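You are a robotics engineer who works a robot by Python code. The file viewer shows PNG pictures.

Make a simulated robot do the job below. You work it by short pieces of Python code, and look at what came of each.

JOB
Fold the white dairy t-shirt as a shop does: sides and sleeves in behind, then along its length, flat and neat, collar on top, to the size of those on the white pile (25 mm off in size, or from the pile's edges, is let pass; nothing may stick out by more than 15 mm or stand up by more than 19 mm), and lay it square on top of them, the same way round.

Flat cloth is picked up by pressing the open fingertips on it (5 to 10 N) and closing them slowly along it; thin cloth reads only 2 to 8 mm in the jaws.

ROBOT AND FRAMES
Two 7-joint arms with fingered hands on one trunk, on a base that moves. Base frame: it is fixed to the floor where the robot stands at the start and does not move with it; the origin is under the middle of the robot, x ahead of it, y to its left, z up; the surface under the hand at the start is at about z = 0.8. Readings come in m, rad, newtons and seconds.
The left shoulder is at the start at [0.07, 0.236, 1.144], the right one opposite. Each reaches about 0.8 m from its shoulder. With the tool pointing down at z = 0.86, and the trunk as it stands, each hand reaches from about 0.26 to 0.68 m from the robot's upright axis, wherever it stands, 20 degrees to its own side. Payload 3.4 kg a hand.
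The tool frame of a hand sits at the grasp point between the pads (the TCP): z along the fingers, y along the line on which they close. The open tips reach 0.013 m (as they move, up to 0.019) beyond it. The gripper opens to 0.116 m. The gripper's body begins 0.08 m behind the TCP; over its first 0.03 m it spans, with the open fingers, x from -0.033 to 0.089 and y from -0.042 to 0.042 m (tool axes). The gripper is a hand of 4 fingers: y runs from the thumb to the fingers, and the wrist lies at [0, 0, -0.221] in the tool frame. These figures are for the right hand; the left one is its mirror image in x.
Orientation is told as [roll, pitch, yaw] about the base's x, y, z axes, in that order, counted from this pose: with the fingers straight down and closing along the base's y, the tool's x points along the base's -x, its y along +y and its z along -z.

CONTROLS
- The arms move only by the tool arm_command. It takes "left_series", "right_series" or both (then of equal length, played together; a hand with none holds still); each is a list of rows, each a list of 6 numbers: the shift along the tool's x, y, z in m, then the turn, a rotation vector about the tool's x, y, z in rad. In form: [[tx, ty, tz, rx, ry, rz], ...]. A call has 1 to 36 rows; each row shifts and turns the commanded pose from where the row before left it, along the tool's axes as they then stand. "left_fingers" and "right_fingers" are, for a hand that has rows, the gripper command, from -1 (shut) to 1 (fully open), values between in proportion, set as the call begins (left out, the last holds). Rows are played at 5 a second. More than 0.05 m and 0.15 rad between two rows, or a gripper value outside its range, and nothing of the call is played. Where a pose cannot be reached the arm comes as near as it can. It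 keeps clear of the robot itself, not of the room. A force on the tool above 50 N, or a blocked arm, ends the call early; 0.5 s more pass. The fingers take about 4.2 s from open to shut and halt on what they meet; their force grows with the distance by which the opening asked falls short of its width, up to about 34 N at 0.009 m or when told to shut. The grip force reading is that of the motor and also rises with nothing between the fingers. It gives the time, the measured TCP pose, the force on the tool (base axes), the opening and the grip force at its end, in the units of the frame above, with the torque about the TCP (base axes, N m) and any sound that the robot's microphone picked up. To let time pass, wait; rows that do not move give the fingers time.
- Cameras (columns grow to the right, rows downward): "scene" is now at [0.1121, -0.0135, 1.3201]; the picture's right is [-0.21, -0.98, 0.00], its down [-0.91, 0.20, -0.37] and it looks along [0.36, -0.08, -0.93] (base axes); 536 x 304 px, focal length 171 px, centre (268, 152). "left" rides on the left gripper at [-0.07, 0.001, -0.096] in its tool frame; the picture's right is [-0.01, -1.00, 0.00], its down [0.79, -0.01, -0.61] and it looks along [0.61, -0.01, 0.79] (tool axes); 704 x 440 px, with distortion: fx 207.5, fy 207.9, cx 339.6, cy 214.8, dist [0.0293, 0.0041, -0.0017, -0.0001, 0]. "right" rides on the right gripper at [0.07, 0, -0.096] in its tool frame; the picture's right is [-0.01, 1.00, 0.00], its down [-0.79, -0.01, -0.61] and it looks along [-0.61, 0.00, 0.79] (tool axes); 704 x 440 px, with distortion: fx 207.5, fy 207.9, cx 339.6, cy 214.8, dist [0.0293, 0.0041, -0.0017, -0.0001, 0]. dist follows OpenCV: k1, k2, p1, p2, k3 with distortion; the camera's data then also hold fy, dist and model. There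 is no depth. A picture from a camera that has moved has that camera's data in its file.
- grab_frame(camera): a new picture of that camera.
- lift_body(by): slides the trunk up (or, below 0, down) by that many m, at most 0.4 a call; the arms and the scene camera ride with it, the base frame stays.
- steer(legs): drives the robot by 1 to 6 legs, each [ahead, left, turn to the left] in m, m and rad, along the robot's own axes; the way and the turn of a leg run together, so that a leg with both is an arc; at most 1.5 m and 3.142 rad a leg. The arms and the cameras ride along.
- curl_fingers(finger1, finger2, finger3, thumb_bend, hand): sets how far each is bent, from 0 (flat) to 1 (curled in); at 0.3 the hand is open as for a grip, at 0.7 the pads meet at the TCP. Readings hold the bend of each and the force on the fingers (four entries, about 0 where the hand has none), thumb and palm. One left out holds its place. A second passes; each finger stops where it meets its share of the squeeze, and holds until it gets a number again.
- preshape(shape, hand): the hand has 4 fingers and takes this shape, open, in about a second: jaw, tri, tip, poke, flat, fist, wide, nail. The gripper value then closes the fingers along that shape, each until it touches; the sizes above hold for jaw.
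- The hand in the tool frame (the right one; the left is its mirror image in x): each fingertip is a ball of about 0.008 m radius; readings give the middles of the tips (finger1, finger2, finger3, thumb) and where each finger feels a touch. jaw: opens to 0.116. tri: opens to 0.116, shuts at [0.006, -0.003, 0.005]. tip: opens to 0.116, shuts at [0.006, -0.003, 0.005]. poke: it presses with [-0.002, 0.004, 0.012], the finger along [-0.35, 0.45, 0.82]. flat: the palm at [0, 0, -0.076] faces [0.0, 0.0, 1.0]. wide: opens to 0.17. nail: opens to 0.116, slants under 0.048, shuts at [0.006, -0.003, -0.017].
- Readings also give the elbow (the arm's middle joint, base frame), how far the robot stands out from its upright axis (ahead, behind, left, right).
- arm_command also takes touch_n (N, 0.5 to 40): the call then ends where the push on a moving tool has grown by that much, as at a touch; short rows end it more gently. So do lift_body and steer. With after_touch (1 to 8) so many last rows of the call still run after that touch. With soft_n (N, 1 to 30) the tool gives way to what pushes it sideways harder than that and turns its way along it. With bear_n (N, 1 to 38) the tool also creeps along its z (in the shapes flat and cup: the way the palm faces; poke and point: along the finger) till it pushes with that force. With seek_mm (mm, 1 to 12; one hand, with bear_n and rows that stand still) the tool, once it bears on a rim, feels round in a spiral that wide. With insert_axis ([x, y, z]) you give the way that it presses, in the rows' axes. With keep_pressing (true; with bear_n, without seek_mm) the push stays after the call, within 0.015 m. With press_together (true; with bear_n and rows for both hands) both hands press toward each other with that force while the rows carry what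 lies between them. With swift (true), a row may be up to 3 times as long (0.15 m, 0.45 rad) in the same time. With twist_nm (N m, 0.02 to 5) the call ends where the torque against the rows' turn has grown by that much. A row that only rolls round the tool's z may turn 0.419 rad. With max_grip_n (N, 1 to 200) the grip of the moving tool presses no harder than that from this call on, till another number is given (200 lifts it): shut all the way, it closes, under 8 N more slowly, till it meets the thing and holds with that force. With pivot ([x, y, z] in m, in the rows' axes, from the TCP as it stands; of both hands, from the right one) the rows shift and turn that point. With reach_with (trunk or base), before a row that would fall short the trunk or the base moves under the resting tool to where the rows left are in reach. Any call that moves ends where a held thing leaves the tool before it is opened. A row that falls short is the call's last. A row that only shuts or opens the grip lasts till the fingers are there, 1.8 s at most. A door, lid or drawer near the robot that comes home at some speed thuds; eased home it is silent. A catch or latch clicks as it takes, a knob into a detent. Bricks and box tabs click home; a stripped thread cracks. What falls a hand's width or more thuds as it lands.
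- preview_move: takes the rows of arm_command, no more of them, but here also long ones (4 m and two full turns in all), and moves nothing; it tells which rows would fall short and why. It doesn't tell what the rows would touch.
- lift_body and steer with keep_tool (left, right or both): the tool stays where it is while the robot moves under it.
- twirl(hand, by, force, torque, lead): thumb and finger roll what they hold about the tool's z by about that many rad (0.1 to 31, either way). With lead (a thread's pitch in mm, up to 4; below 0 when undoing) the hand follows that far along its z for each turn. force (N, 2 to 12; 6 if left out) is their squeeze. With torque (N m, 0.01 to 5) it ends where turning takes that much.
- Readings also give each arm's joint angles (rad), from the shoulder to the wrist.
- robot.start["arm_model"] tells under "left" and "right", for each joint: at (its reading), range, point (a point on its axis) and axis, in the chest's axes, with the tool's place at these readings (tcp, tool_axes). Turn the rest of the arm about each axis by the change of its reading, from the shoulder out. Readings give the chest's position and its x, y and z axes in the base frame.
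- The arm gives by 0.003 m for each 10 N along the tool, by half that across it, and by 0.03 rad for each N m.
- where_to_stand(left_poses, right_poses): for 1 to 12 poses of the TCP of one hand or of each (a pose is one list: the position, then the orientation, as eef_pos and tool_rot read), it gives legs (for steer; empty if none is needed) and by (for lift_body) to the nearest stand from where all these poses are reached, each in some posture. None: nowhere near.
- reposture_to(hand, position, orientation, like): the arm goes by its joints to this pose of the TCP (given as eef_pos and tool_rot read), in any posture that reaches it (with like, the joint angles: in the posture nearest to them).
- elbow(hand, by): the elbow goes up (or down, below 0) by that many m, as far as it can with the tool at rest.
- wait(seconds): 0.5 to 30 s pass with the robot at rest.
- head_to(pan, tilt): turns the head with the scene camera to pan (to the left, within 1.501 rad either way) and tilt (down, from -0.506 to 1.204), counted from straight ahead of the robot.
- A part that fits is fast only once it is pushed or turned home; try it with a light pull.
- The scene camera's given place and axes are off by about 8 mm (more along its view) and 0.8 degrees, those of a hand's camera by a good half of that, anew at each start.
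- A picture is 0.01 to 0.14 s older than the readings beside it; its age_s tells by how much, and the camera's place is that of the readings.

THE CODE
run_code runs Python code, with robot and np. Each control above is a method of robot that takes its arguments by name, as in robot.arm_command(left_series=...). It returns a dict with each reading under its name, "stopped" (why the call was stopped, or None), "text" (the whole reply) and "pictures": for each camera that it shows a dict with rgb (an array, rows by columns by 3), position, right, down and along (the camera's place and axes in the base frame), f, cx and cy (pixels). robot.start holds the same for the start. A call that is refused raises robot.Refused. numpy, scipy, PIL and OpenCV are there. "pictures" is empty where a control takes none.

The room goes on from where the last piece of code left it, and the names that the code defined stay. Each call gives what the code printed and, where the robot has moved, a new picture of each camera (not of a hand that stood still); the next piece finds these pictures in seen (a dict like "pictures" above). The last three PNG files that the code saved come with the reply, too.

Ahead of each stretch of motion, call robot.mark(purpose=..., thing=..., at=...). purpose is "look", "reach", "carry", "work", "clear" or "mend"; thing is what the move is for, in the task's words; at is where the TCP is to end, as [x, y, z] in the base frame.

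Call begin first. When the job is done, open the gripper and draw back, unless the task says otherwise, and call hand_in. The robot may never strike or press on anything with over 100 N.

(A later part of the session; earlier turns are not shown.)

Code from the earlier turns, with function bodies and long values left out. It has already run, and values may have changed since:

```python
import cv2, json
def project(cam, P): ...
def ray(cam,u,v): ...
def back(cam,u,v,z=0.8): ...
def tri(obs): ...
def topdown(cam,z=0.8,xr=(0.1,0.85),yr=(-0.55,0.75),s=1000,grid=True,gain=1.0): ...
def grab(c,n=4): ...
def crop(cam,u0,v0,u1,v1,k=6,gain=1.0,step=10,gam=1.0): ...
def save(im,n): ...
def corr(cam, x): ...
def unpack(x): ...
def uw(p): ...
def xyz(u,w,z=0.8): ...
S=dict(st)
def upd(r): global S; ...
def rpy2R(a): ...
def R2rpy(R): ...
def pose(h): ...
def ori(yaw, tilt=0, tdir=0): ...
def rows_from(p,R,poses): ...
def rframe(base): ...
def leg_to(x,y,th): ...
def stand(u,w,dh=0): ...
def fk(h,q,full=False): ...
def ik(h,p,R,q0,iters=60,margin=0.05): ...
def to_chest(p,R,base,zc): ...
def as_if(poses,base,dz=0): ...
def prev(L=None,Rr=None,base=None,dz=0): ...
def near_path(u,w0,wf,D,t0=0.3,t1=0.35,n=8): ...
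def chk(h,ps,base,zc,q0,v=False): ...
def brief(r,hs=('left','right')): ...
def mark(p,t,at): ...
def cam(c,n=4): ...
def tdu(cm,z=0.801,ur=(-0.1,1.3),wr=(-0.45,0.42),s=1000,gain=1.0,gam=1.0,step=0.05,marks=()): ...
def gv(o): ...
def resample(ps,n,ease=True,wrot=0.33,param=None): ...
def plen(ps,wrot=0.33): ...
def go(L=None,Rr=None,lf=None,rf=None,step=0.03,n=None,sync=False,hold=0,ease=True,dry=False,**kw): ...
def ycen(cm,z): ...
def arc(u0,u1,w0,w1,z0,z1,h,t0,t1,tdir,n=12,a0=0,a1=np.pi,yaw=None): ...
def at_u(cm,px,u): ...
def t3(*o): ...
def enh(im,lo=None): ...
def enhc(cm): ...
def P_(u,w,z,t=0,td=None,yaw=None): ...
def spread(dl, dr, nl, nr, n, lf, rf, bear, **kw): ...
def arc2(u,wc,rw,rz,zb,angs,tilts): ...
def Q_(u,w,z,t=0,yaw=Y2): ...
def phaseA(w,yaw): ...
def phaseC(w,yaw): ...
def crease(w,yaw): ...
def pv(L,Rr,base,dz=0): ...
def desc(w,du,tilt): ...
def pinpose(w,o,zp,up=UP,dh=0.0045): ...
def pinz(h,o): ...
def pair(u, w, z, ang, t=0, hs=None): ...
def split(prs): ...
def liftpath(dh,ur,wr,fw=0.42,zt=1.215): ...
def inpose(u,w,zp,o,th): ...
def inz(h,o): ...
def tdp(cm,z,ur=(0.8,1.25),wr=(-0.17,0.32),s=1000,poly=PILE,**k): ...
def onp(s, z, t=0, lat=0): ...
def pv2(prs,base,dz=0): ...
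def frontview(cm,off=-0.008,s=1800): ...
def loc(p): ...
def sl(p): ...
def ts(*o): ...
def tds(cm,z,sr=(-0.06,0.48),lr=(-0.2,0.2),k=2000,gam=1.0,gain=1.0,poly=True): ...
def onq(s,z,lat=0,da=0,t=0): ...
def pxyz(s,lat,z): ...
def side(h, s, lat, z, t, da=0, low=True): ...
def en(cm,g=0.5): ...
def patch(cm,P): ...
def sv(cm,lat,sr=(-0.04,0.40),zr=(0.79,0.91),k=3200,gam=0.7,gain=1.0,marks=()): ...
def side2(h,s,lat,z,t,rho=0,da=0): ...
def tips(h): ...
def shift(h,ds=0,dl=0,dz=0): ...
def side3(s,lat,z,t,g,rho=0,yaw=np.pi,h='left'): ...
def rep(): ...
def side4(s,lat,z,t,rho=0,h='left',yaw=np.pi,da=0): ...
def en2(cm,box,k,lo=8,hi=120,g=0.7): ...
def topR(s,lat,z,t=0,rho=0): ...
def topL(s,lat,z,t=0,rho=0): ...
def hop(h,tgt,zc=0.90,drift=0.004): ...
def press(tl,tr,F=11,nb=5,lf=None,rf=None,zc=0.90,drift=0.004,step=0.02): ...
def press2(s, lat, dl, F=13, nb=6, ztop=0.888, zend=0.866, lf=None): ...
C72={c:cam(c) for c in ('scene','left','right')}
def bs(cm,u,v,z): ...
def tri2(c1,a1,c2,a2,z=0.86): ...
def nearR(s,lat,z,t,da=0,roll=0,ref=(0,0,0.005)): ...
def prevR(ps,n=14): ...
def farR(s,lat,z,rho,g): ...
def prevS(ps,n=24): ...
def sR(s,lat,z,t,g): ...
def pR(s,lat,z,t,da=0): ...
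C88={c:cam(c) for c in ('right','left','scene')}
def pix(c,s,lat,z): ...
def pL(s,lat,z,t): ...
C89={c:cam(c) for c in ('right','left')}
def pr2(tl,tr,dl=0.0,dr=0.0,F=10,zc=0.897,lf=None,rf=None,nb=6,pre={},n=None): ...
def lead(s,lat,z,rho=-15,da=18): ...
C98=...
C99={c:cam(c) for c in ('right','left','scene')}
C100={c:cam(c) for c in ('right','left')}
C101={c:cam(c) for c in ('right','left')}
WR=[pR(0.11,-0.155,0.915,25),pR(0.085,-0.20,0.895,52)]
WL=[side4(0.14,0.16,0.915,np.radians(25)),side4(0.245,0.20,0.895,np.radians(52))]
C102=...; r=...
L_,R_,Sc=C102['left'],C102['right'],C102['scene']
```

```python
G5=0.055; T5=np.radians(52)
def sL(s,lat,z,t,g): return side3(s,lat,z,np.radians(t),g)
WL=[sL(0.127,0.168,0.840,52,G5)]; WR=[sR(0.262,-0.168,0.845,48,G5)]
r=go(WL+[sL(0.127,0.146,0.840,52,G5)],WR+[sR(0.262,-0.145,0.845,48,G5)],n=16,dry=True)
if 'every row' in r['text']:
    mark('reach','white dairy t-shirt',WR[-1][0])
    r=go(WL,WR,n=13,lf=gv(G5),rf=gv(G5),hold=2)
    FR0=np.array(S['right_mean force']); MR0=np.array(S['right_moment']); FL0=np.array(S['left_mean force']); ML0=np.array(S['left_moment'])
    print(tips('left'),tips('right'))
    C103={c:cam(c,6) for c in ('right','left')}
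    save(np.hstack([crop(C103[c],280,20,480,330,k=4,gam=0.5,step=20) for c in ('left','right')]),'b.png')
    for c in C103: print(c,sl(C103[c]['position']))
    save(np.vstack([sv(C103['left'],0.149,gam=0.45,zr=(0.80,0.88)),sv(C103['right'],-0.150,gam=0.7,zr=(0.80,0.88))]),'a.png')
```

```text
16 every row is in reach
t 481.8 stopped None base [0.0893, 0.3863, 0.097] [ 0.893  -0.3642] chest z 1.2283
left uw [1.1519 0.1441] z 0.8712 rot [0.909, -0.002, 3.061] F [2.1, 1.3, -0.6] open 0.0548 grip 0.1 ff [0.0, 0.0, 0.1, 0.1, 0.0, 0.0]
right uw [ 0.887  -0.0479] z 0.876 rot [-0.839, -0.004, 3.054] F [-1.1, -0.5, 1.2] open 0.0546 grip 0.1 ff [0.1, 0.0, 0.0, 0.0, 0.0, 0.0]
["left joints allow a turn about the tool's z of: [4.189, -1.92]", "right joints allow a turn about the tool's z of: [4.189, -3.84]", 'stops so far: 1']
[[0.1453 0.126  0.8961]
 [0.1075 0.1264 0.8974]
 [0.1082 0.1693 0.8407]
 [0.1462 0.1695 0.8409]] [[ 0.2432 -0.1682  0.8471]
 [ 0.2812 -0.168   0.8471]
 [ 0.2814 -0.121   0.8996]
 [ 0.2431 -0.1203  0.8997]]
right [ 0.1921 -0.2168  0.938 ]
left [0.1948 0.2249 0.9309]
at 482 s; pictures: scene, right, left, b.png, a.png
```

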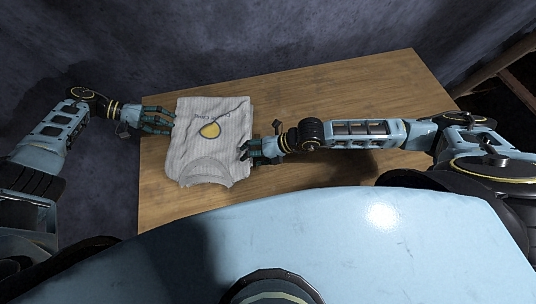

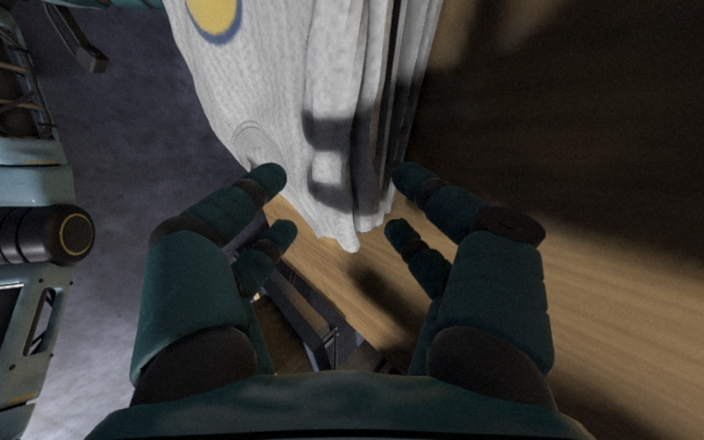

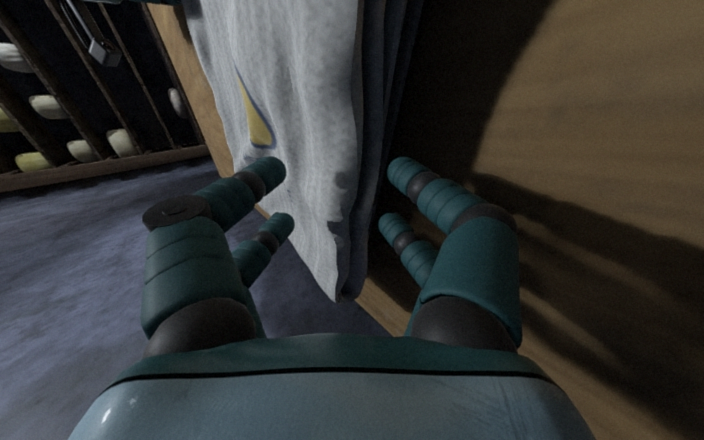

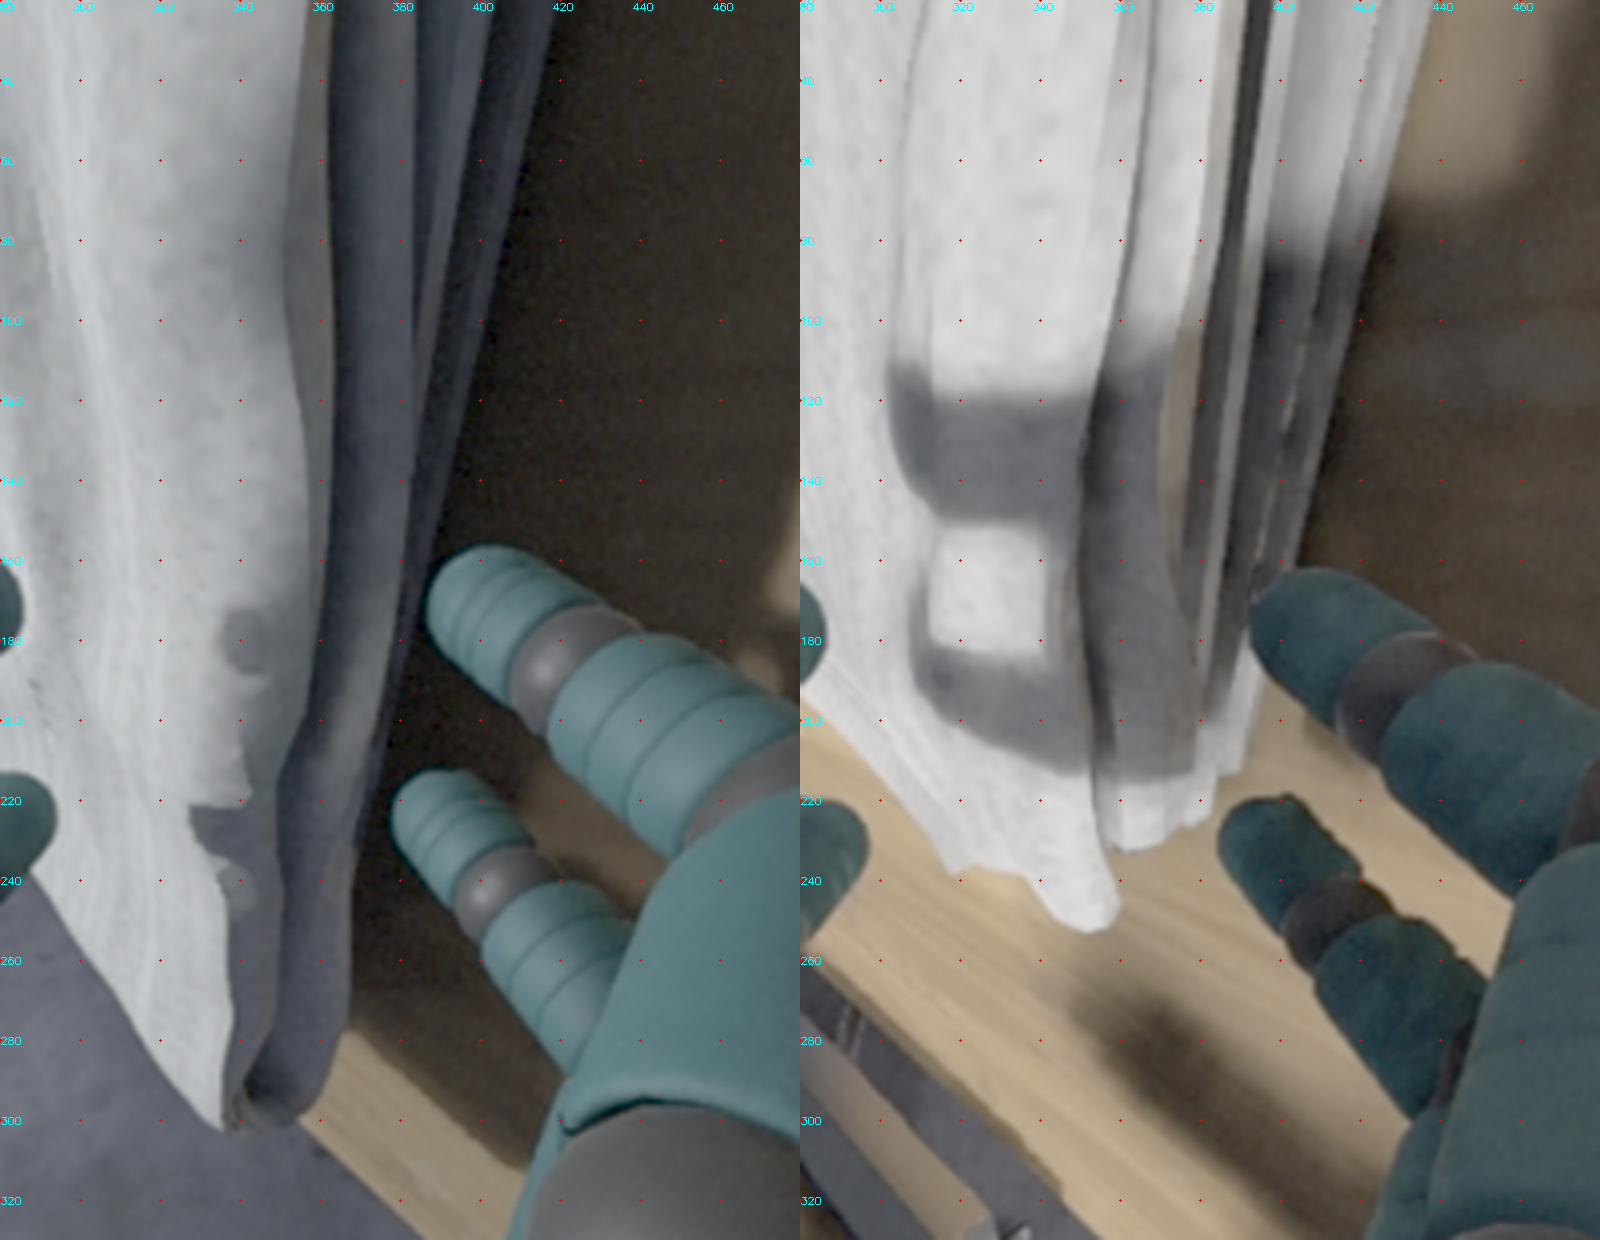

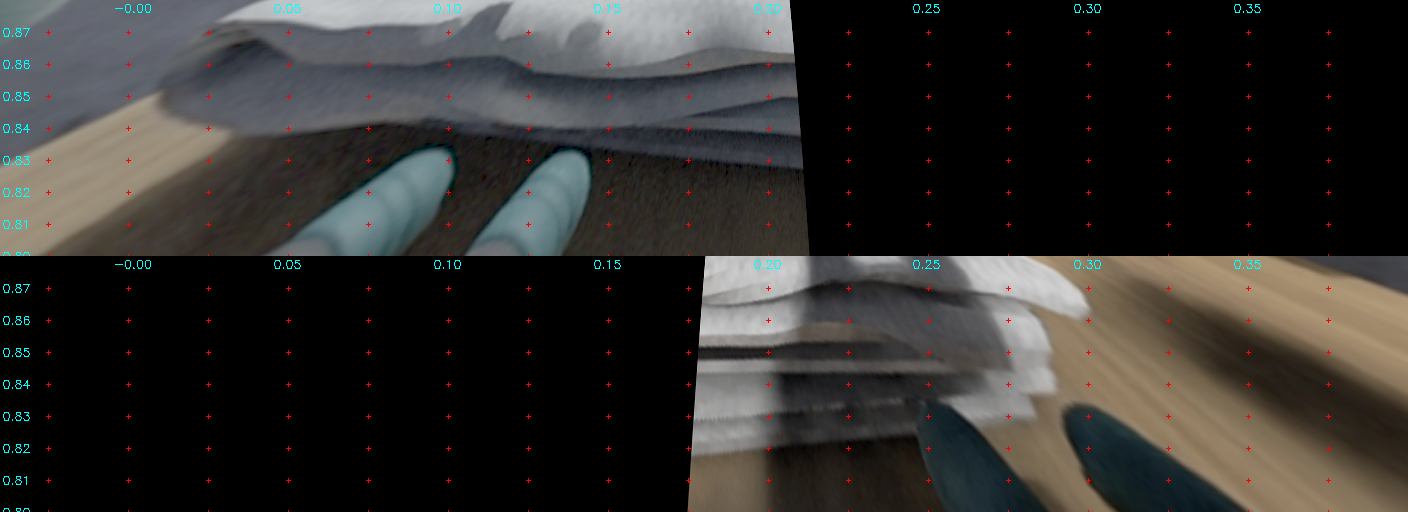

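```python
WL=[sL(0.127,0.160,0.8432,52,G5),sL(0.127,0.1452,0.8435,52,G5)]; WR=[sR(0.262,-0.160,0.8455,48,G5),sR(0.262,-0.1455,0.846,48,G5)]
mark('work','white dairy t-shirt',WR[-1][0])
r=go(WL,WR,n=7,hold=2,touch_n=6)
rep(); print(tips('left'),tips('right'))
C104={c:cam(c,6) for c in ('right','left')}
save(np.hstack([crop(C104[c],280,20,480,330,k=4,gam=0.5,step=20) for c in ('left','right')]),'b.png')
```

```text
t 483.8 stopped None base [0.0893, 0.3863, 0.097] [ 0.893  -0.3642] chest z 1.2283
left uw [1.129  0.1395] z 0.8744 rot [0.909, -0.002, 3.061] F [2.3, 1.6, -0.2] open 0.0548 grip 0.1 ff [0.0, 0.1, 0.0, 0.0, 0.0, 0.1]
right uw [ 0.9091 -0.0446] z 0.8755 rot [-0.838, 0.003, 3.063] F [-1.5, -0.8, 1.0] open 0.0546 grip 0.1 ff [0.0, 0.0, 0.1, 0.1, 0.1, 0.0]
["left joints allow a turn about the tool's z of: [4.363, -1.745]", "right joints allow a turn about the tool's z of: [4.014, -3.84]", 'stops so far: 1']
dF L [0.1 0.2 0.2] dM [ 0.06  0.01 -0.03] | dF R [-0.4 -0.1  0.2] dM [ 0.03 -0.06 -0.05]
[[0.1452 0.1026 0.8993]
 [0.1074 0.103  0.9006]
 [0.1077 0.1447 0.8435]
 [0.146  0.1461 0.8441]] [[ 0.244  -0.1457  0.8468]
 [ 0.282  -0.146   0.8454]
 [ 0.283  -0.0987  0.8989]
 [ 0.2447 -0.0977  0.8993]]
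at 484 s; pictures: scene, right, left, b.png
```

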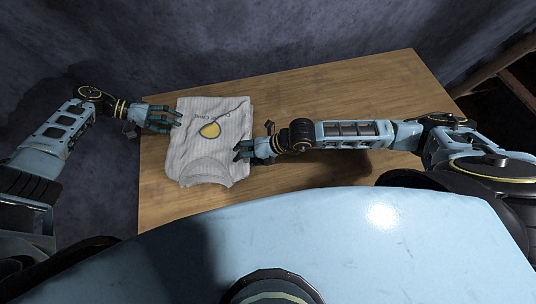

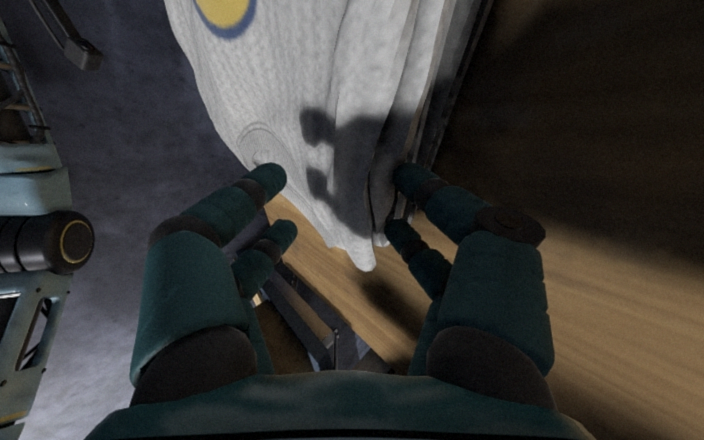

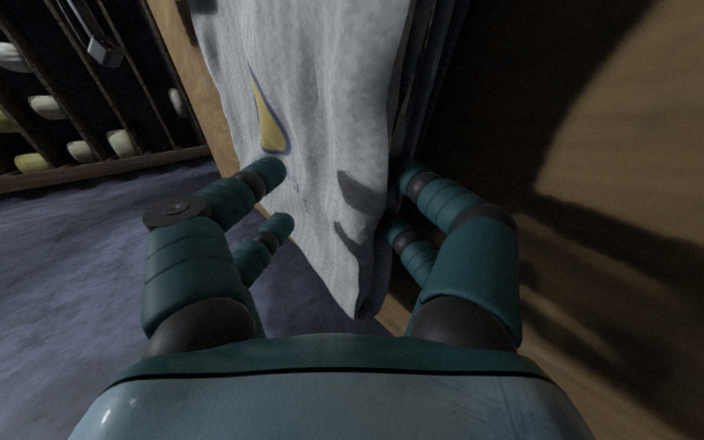

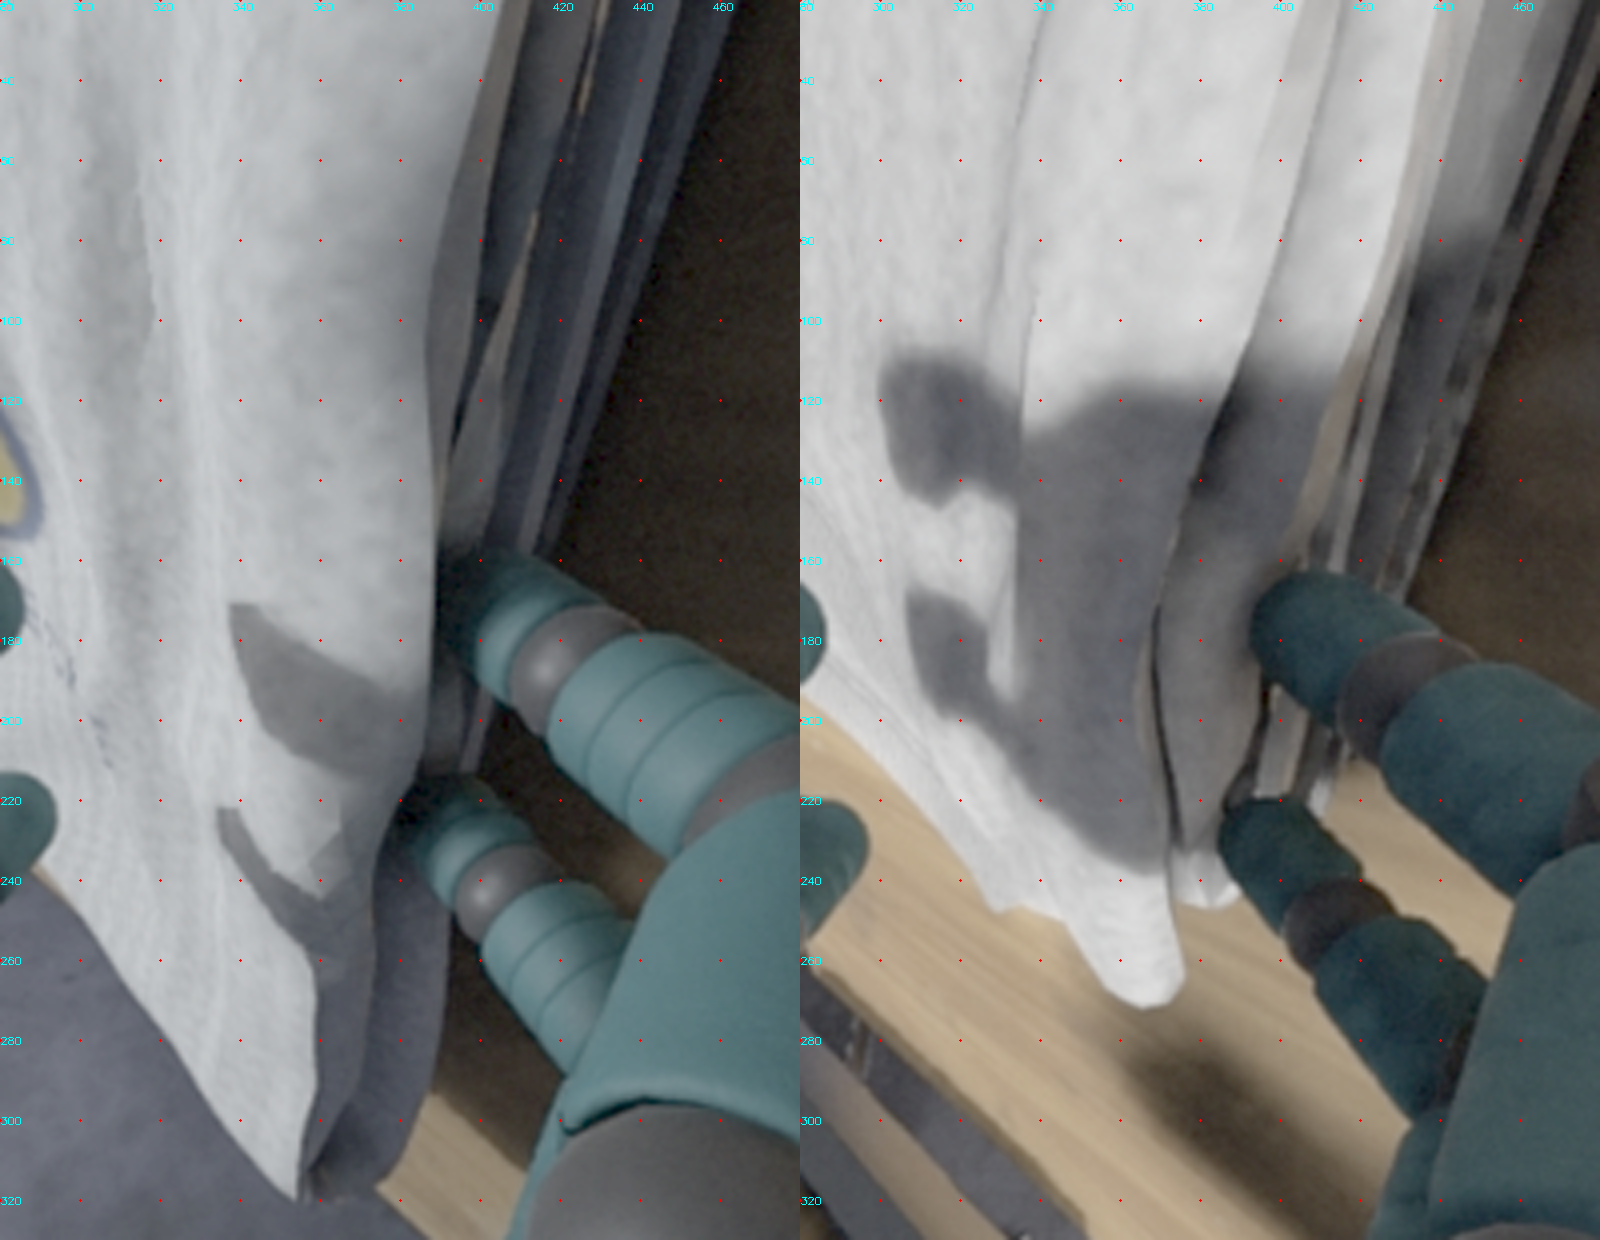

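```python
WL=[sL(0.127,0.170,0.845,52,G5),side4(0.16,0.195,0.895,np.radians(52))]; WR=[sR(0.262,-0.170,0.847,48,G5),pR(0.20,-0.20,0.898,50)]
r=go(WL,WR,n=14,dry=True)
if 'every row' in r['text']:
    mark('clear','white dairy t-shirt',WR[-1][0])
    r=go(WL[:1],WR[:1],n=3)
    C105={c:cam(c,6) for c in ('right','left')}
    r=go(WL[1:],WR[1:],n=11,lf=1,rf=1)
    C106={c:cam(c,6) for c in ('right','left','scene')}
    for c in C106: print(c,sl(C106[c]['position']))
    save(np.vstack([sv(C106['right'],0.125,gam=0.7,zr=(0.83,0.90)),sv(C106['left'],-0.12,gam=0.55,zr=(0.83,0.90)),sv(C103['left'],0.149,gam=0.45,zr=(0.81,0.88)),sv(C105['left'],0.149,gam=0.45,zr=(0.81,0.88)),sv(C105['right'],-0.150,gam=0.7,zr=(0.82,0.89))]),'a.png')
    save(np.hstack([crop(C105[c],280,20,480,330,k=4,gam=0.5,step=20) for c in ('left','right')]),'b.png')
    save(tds(C106['scene'],0.845,sr=(-0.04,0.40),lr=(-0.19,0.20),k=2800,gam=1.0),'c.png')
```

```text
14 every row is in reach
t 485.3 stopped None base [0.0893, 0.3863, 0.097] [ 0.893  -0.3642] chest z 1.2283
left uw [1.153  0.1441] z 0.8757 rot [0.909, -0.002, 3.061] F [2.1, 0.6, -0.4] open 0.0548 grip 0.1 ff [0.0, 0.0, 0.0, 0.0, 0.1, 0.1]
right uw [ 0.8849 -0.0488] z 0.8766 rot [-0.838, -0.003, 3.063] F [-1.4, 0.4, 0.9] open 0.0546 grip 0.2 ff [0.0, 0.1, 0.0, 0.1, 0.0, 0.1]
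["left joints allow a turn about the tool's z of: [4.189, -1.745]", "right joints allow a turn about the tool's z of: [4.189, -3.84]", 'stops so far: 1']
t 488.1 stopped None base [0.0893, 0.3863, 0.097] [ 0.893  -0.3642] chest z 1.2296
left uw [1.2069 0.1213] z 0.898 rot [0.902, 0.007, 3.061] F [2.4, 0.5, -0.8] open 0.1155 grip 0.0 ff [0.1, 0.1, 0.0, 0.0, 0.0, 0.1]
right uw [0.8196 0.0008] z 0.9013 rot [-0.874, 0.0, 3.056] F [-2.2, 0.2, 1.0] open 0.1155 grip 0.0 ff [0.1, 0.1, 0.0, 0.1, 0.0, 0.0]
["left joints allow a turn about the tool's z of: [4.189, -1.92]", "right joints allow a turn about the tool's z of: [3.665, -2.269]", 'stops so far: 1']
right [ 0.1308 -0.2748  0.961 ]
left [0.2288 0.2735 0.9576]
scene [ 0.4607 -0.1949  1.416 ]
at 488 s; pictures: scene, right, left, a.png, b.png, c.png
```

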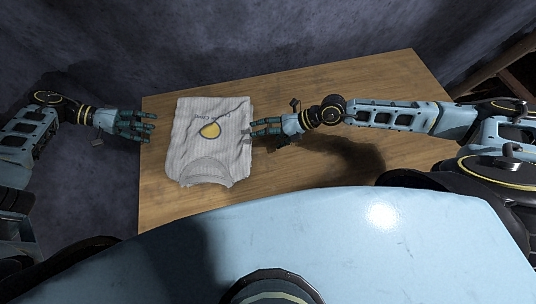

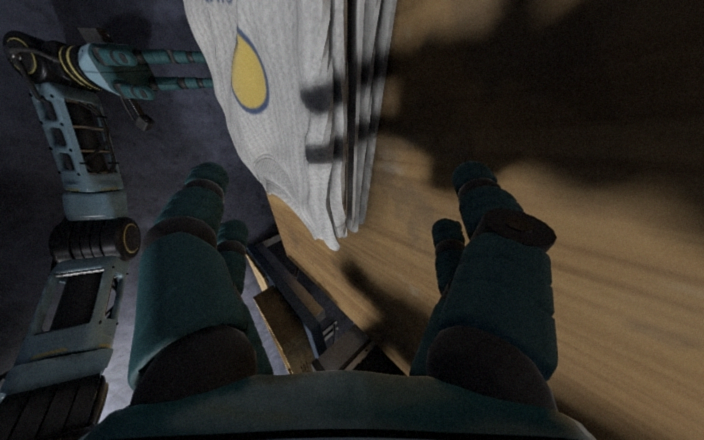

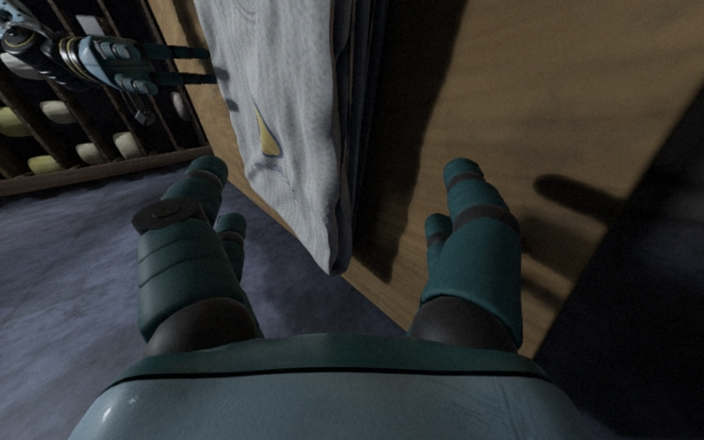

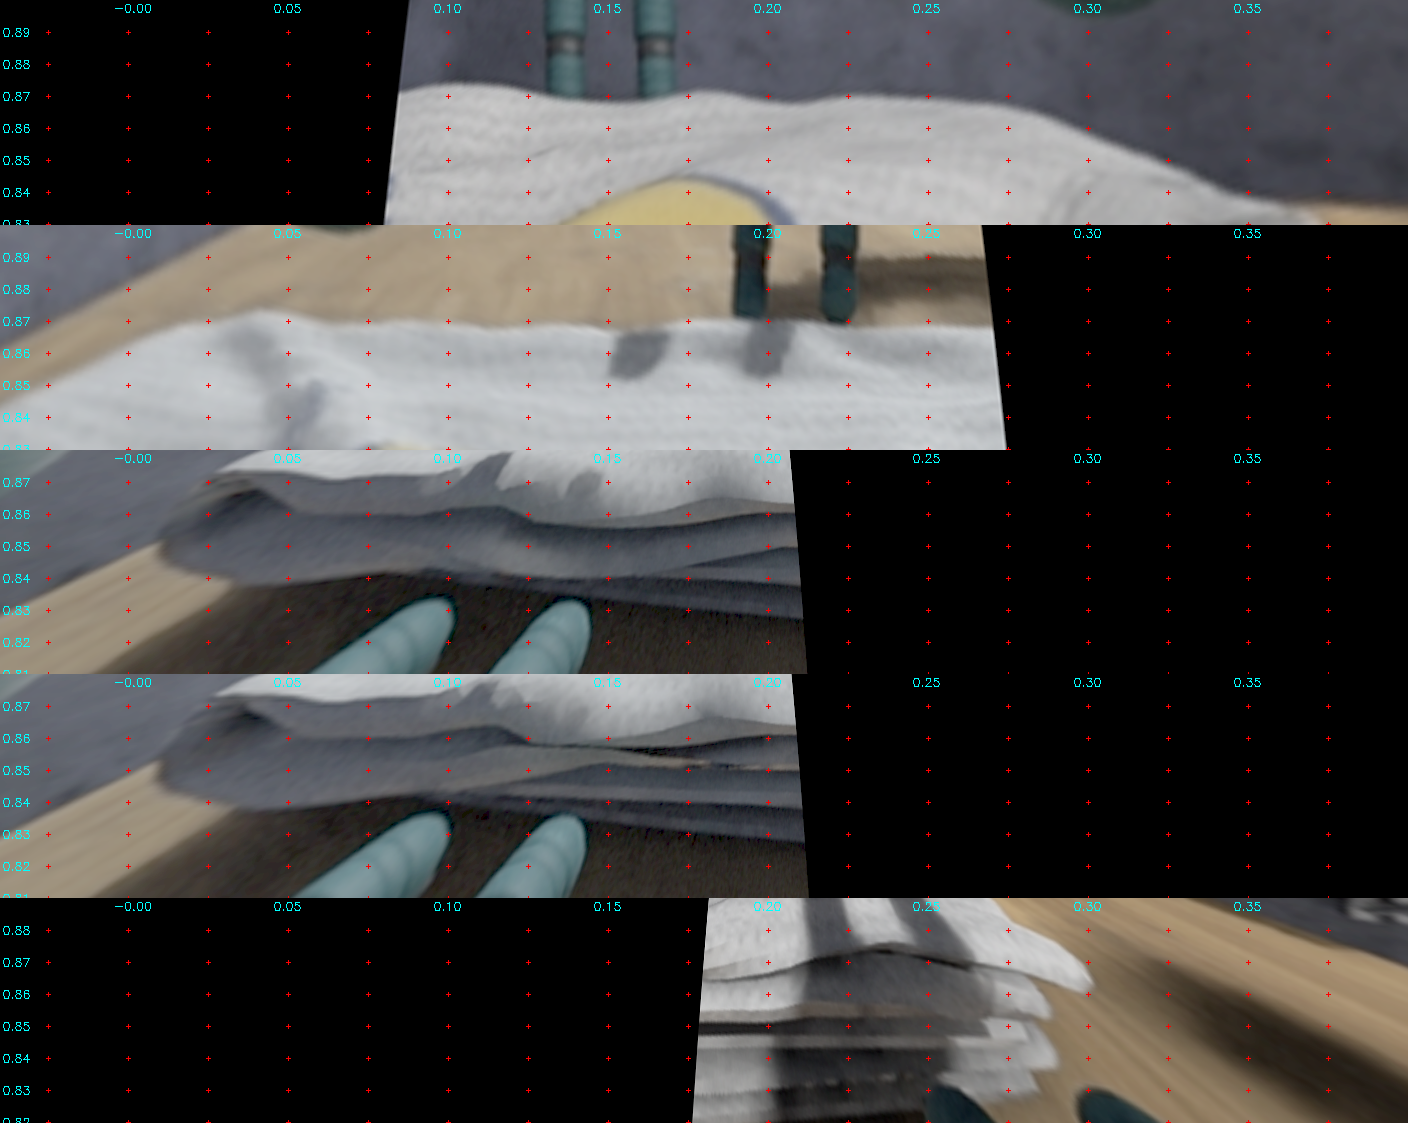

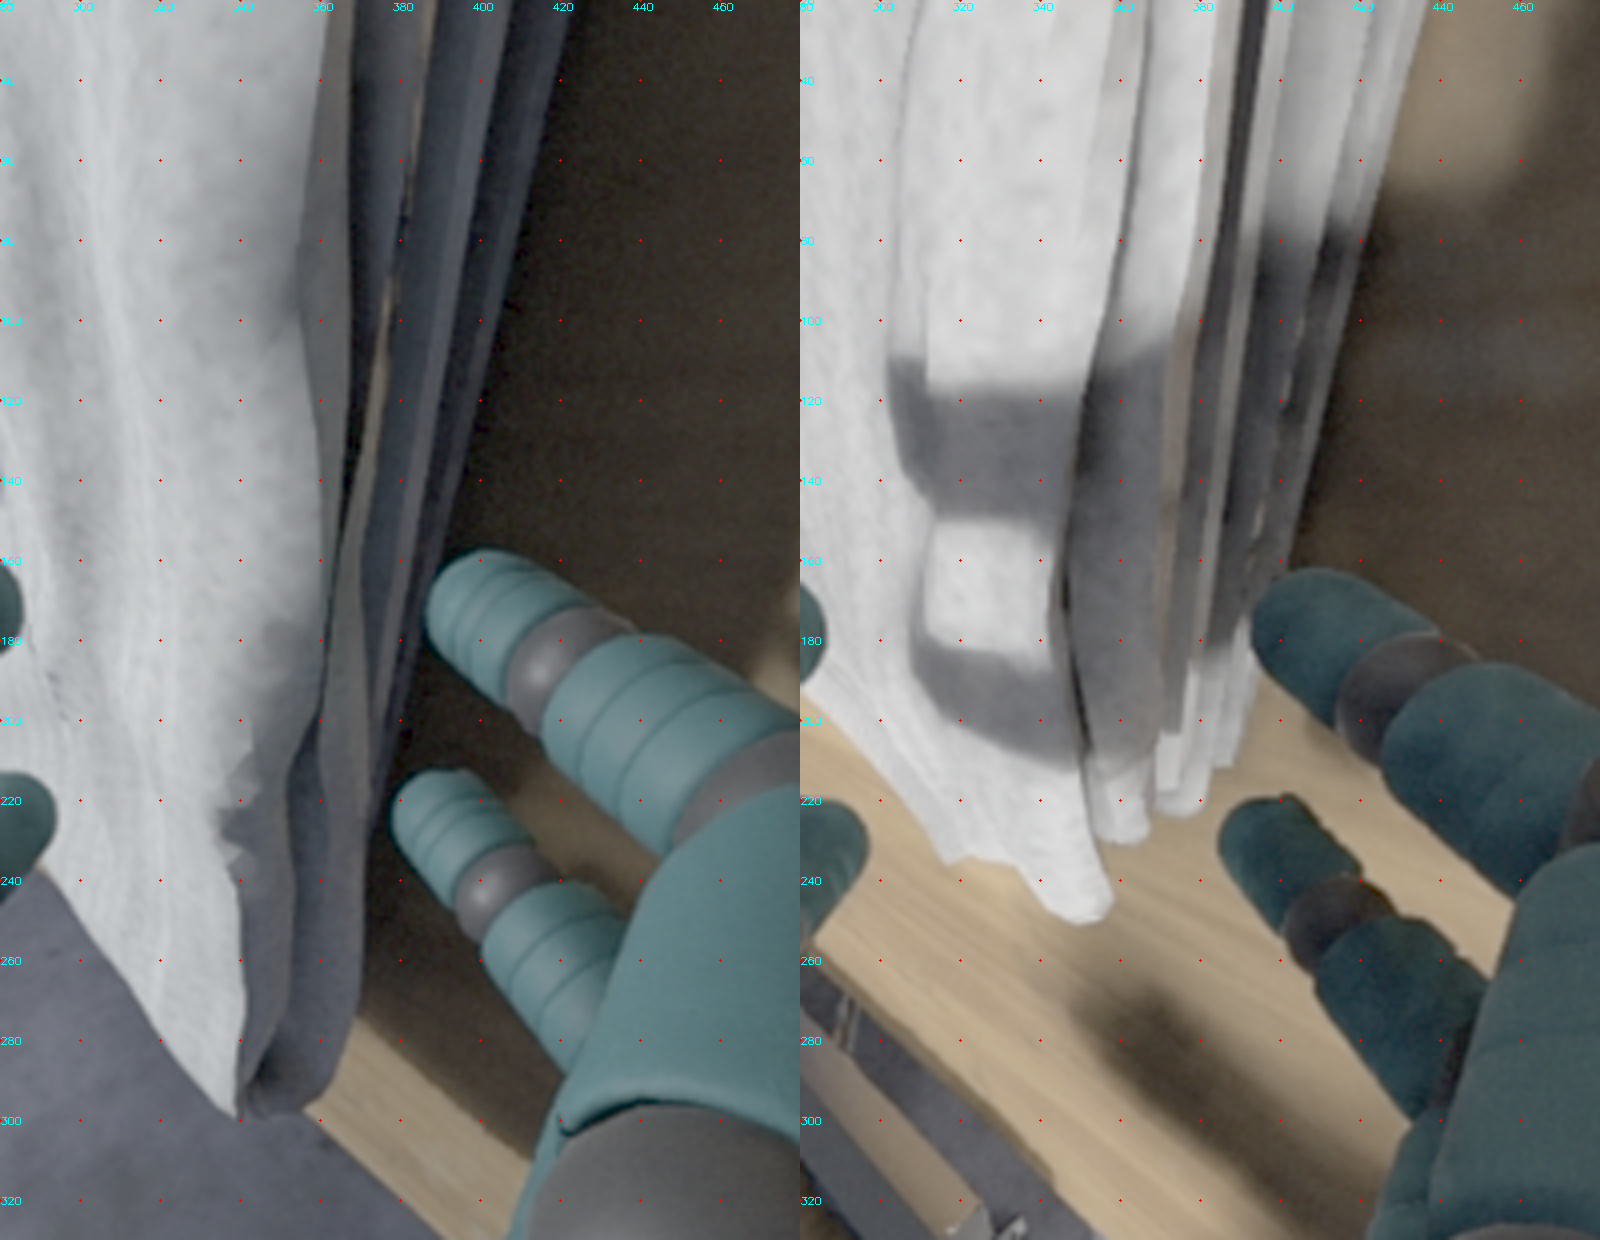

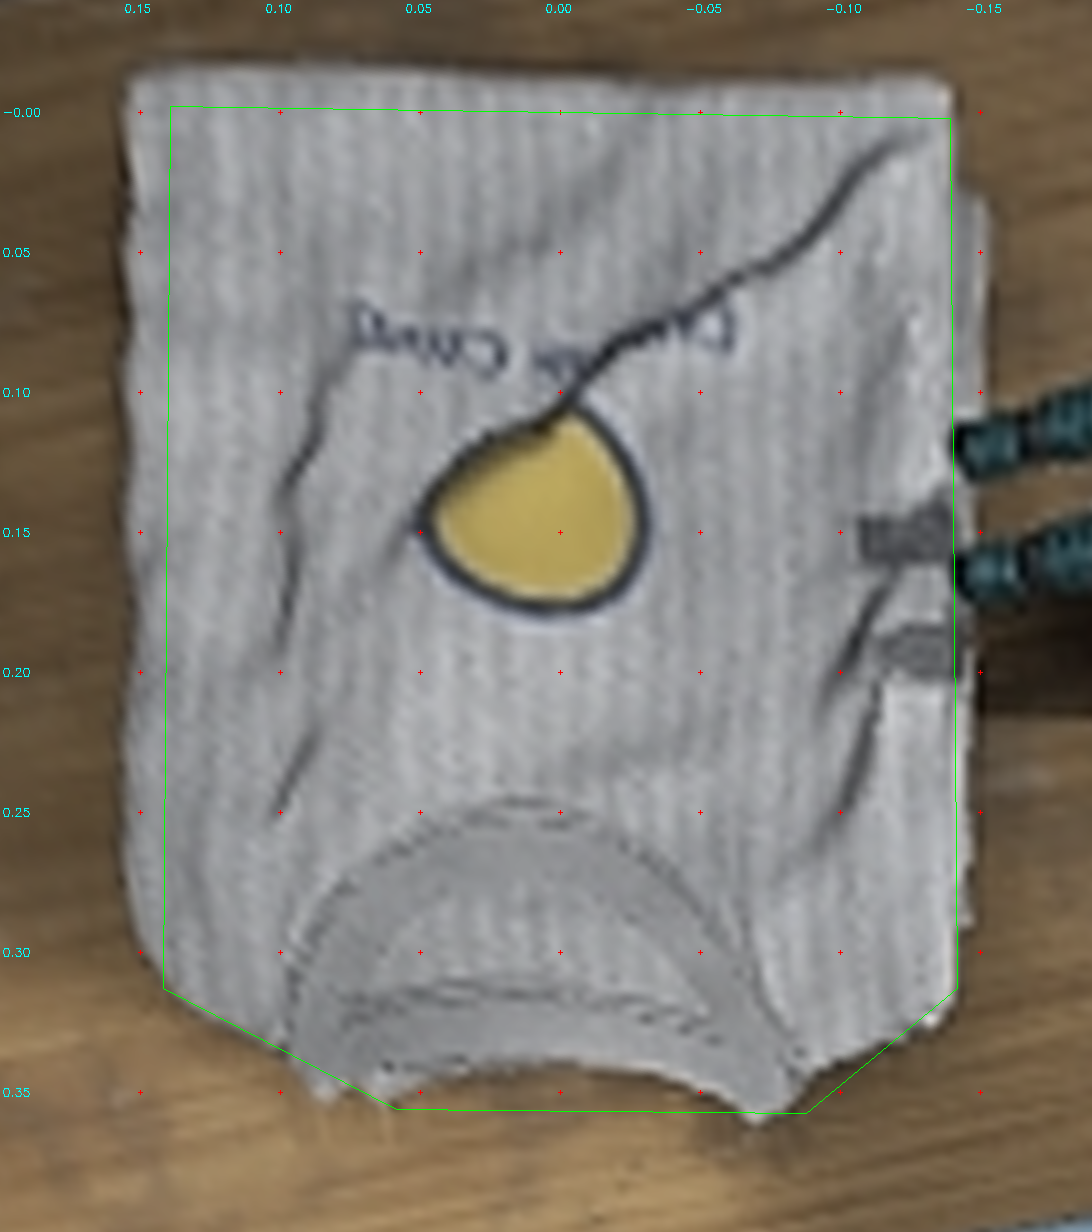

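```python
WL=[side4(0.17,0.19,0.96,np.radians(35)),side4(0.19,0.165,1.03,np.radians(5))]; WR=[pR(0.17,-0.20,0.96,35),pR(0.12,-0.19,1.03,5)]
r=go(WL,WR,n=12,dry=True)
if 'every row' in r['text']:
    mark('clear','white dairy t-shirt',WL[-1][0])
    r=go(WL,WR,n=12)
    C107={c:cam(c,8) for c in ('right','left','scene')}
    for c in C107: print(c,sl(C107[c]['position']))
    save(np.hstack([tds(C107[c],0.85,sr=(-0.04,0.39),lr=(-0.18,0.18),k=2300,gam=g) for c,g in (('left',0.6),('right',0.8))]),'a.png')
    save(np.hstack([tds(C107['left'],0.85,sr=(-0.03,0.33),lr=(0.11,0.17),k=4000,gam=0.5),tds(C107['right'],0.847,sr=(-0.03,0.33),lr=(-0.17,-0.11),k=4000,gam=0.7)]),'b.png')
    save(cv2.resize(C107['scene']['rgb'],None,fx=2.5,fy=2.5,interpolation=cv2.INTER_CUBIC),'c.png')
```

```text
12 every row is in reach
t 491.1 stopped None base [0.0893, 0.3863, 0.097] [ 0.893  -0.3642] chest z 1.2291
left uw [1.1791 0.0854] z 1.0358 rot [0.091, 0.002, 3.058] F [0.3, -0.6, 0.3] open 0.1155 grip 0.0 ff [0.0, 0.0, 0.0, 0.1, 0.0, 0.1]
right uw [0.8175 0.0815] z 1.035 rot [-0.085, 0.002, 3.063] F [-0.6, -0.4, -0.4] open 0.1155 grip 0.0 ff [0.1, 0.1, 0.0, 0.0, 0.0, 0.0]
["left joints allow a turn about the tool's z of: [5.061, -0.873]", "right joints allow a turn about the tool's z of: [3.142, -2.793]", 'stops so far: 1']
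right [ 0.0511 -0.1972  1.1279]
left [0.2579 0.1723 1.1315]
scene [ 0.4603 -0.1944  1.4154]
at 491 s; pictures: scene, right, left, a.png, b.png, c.png
```

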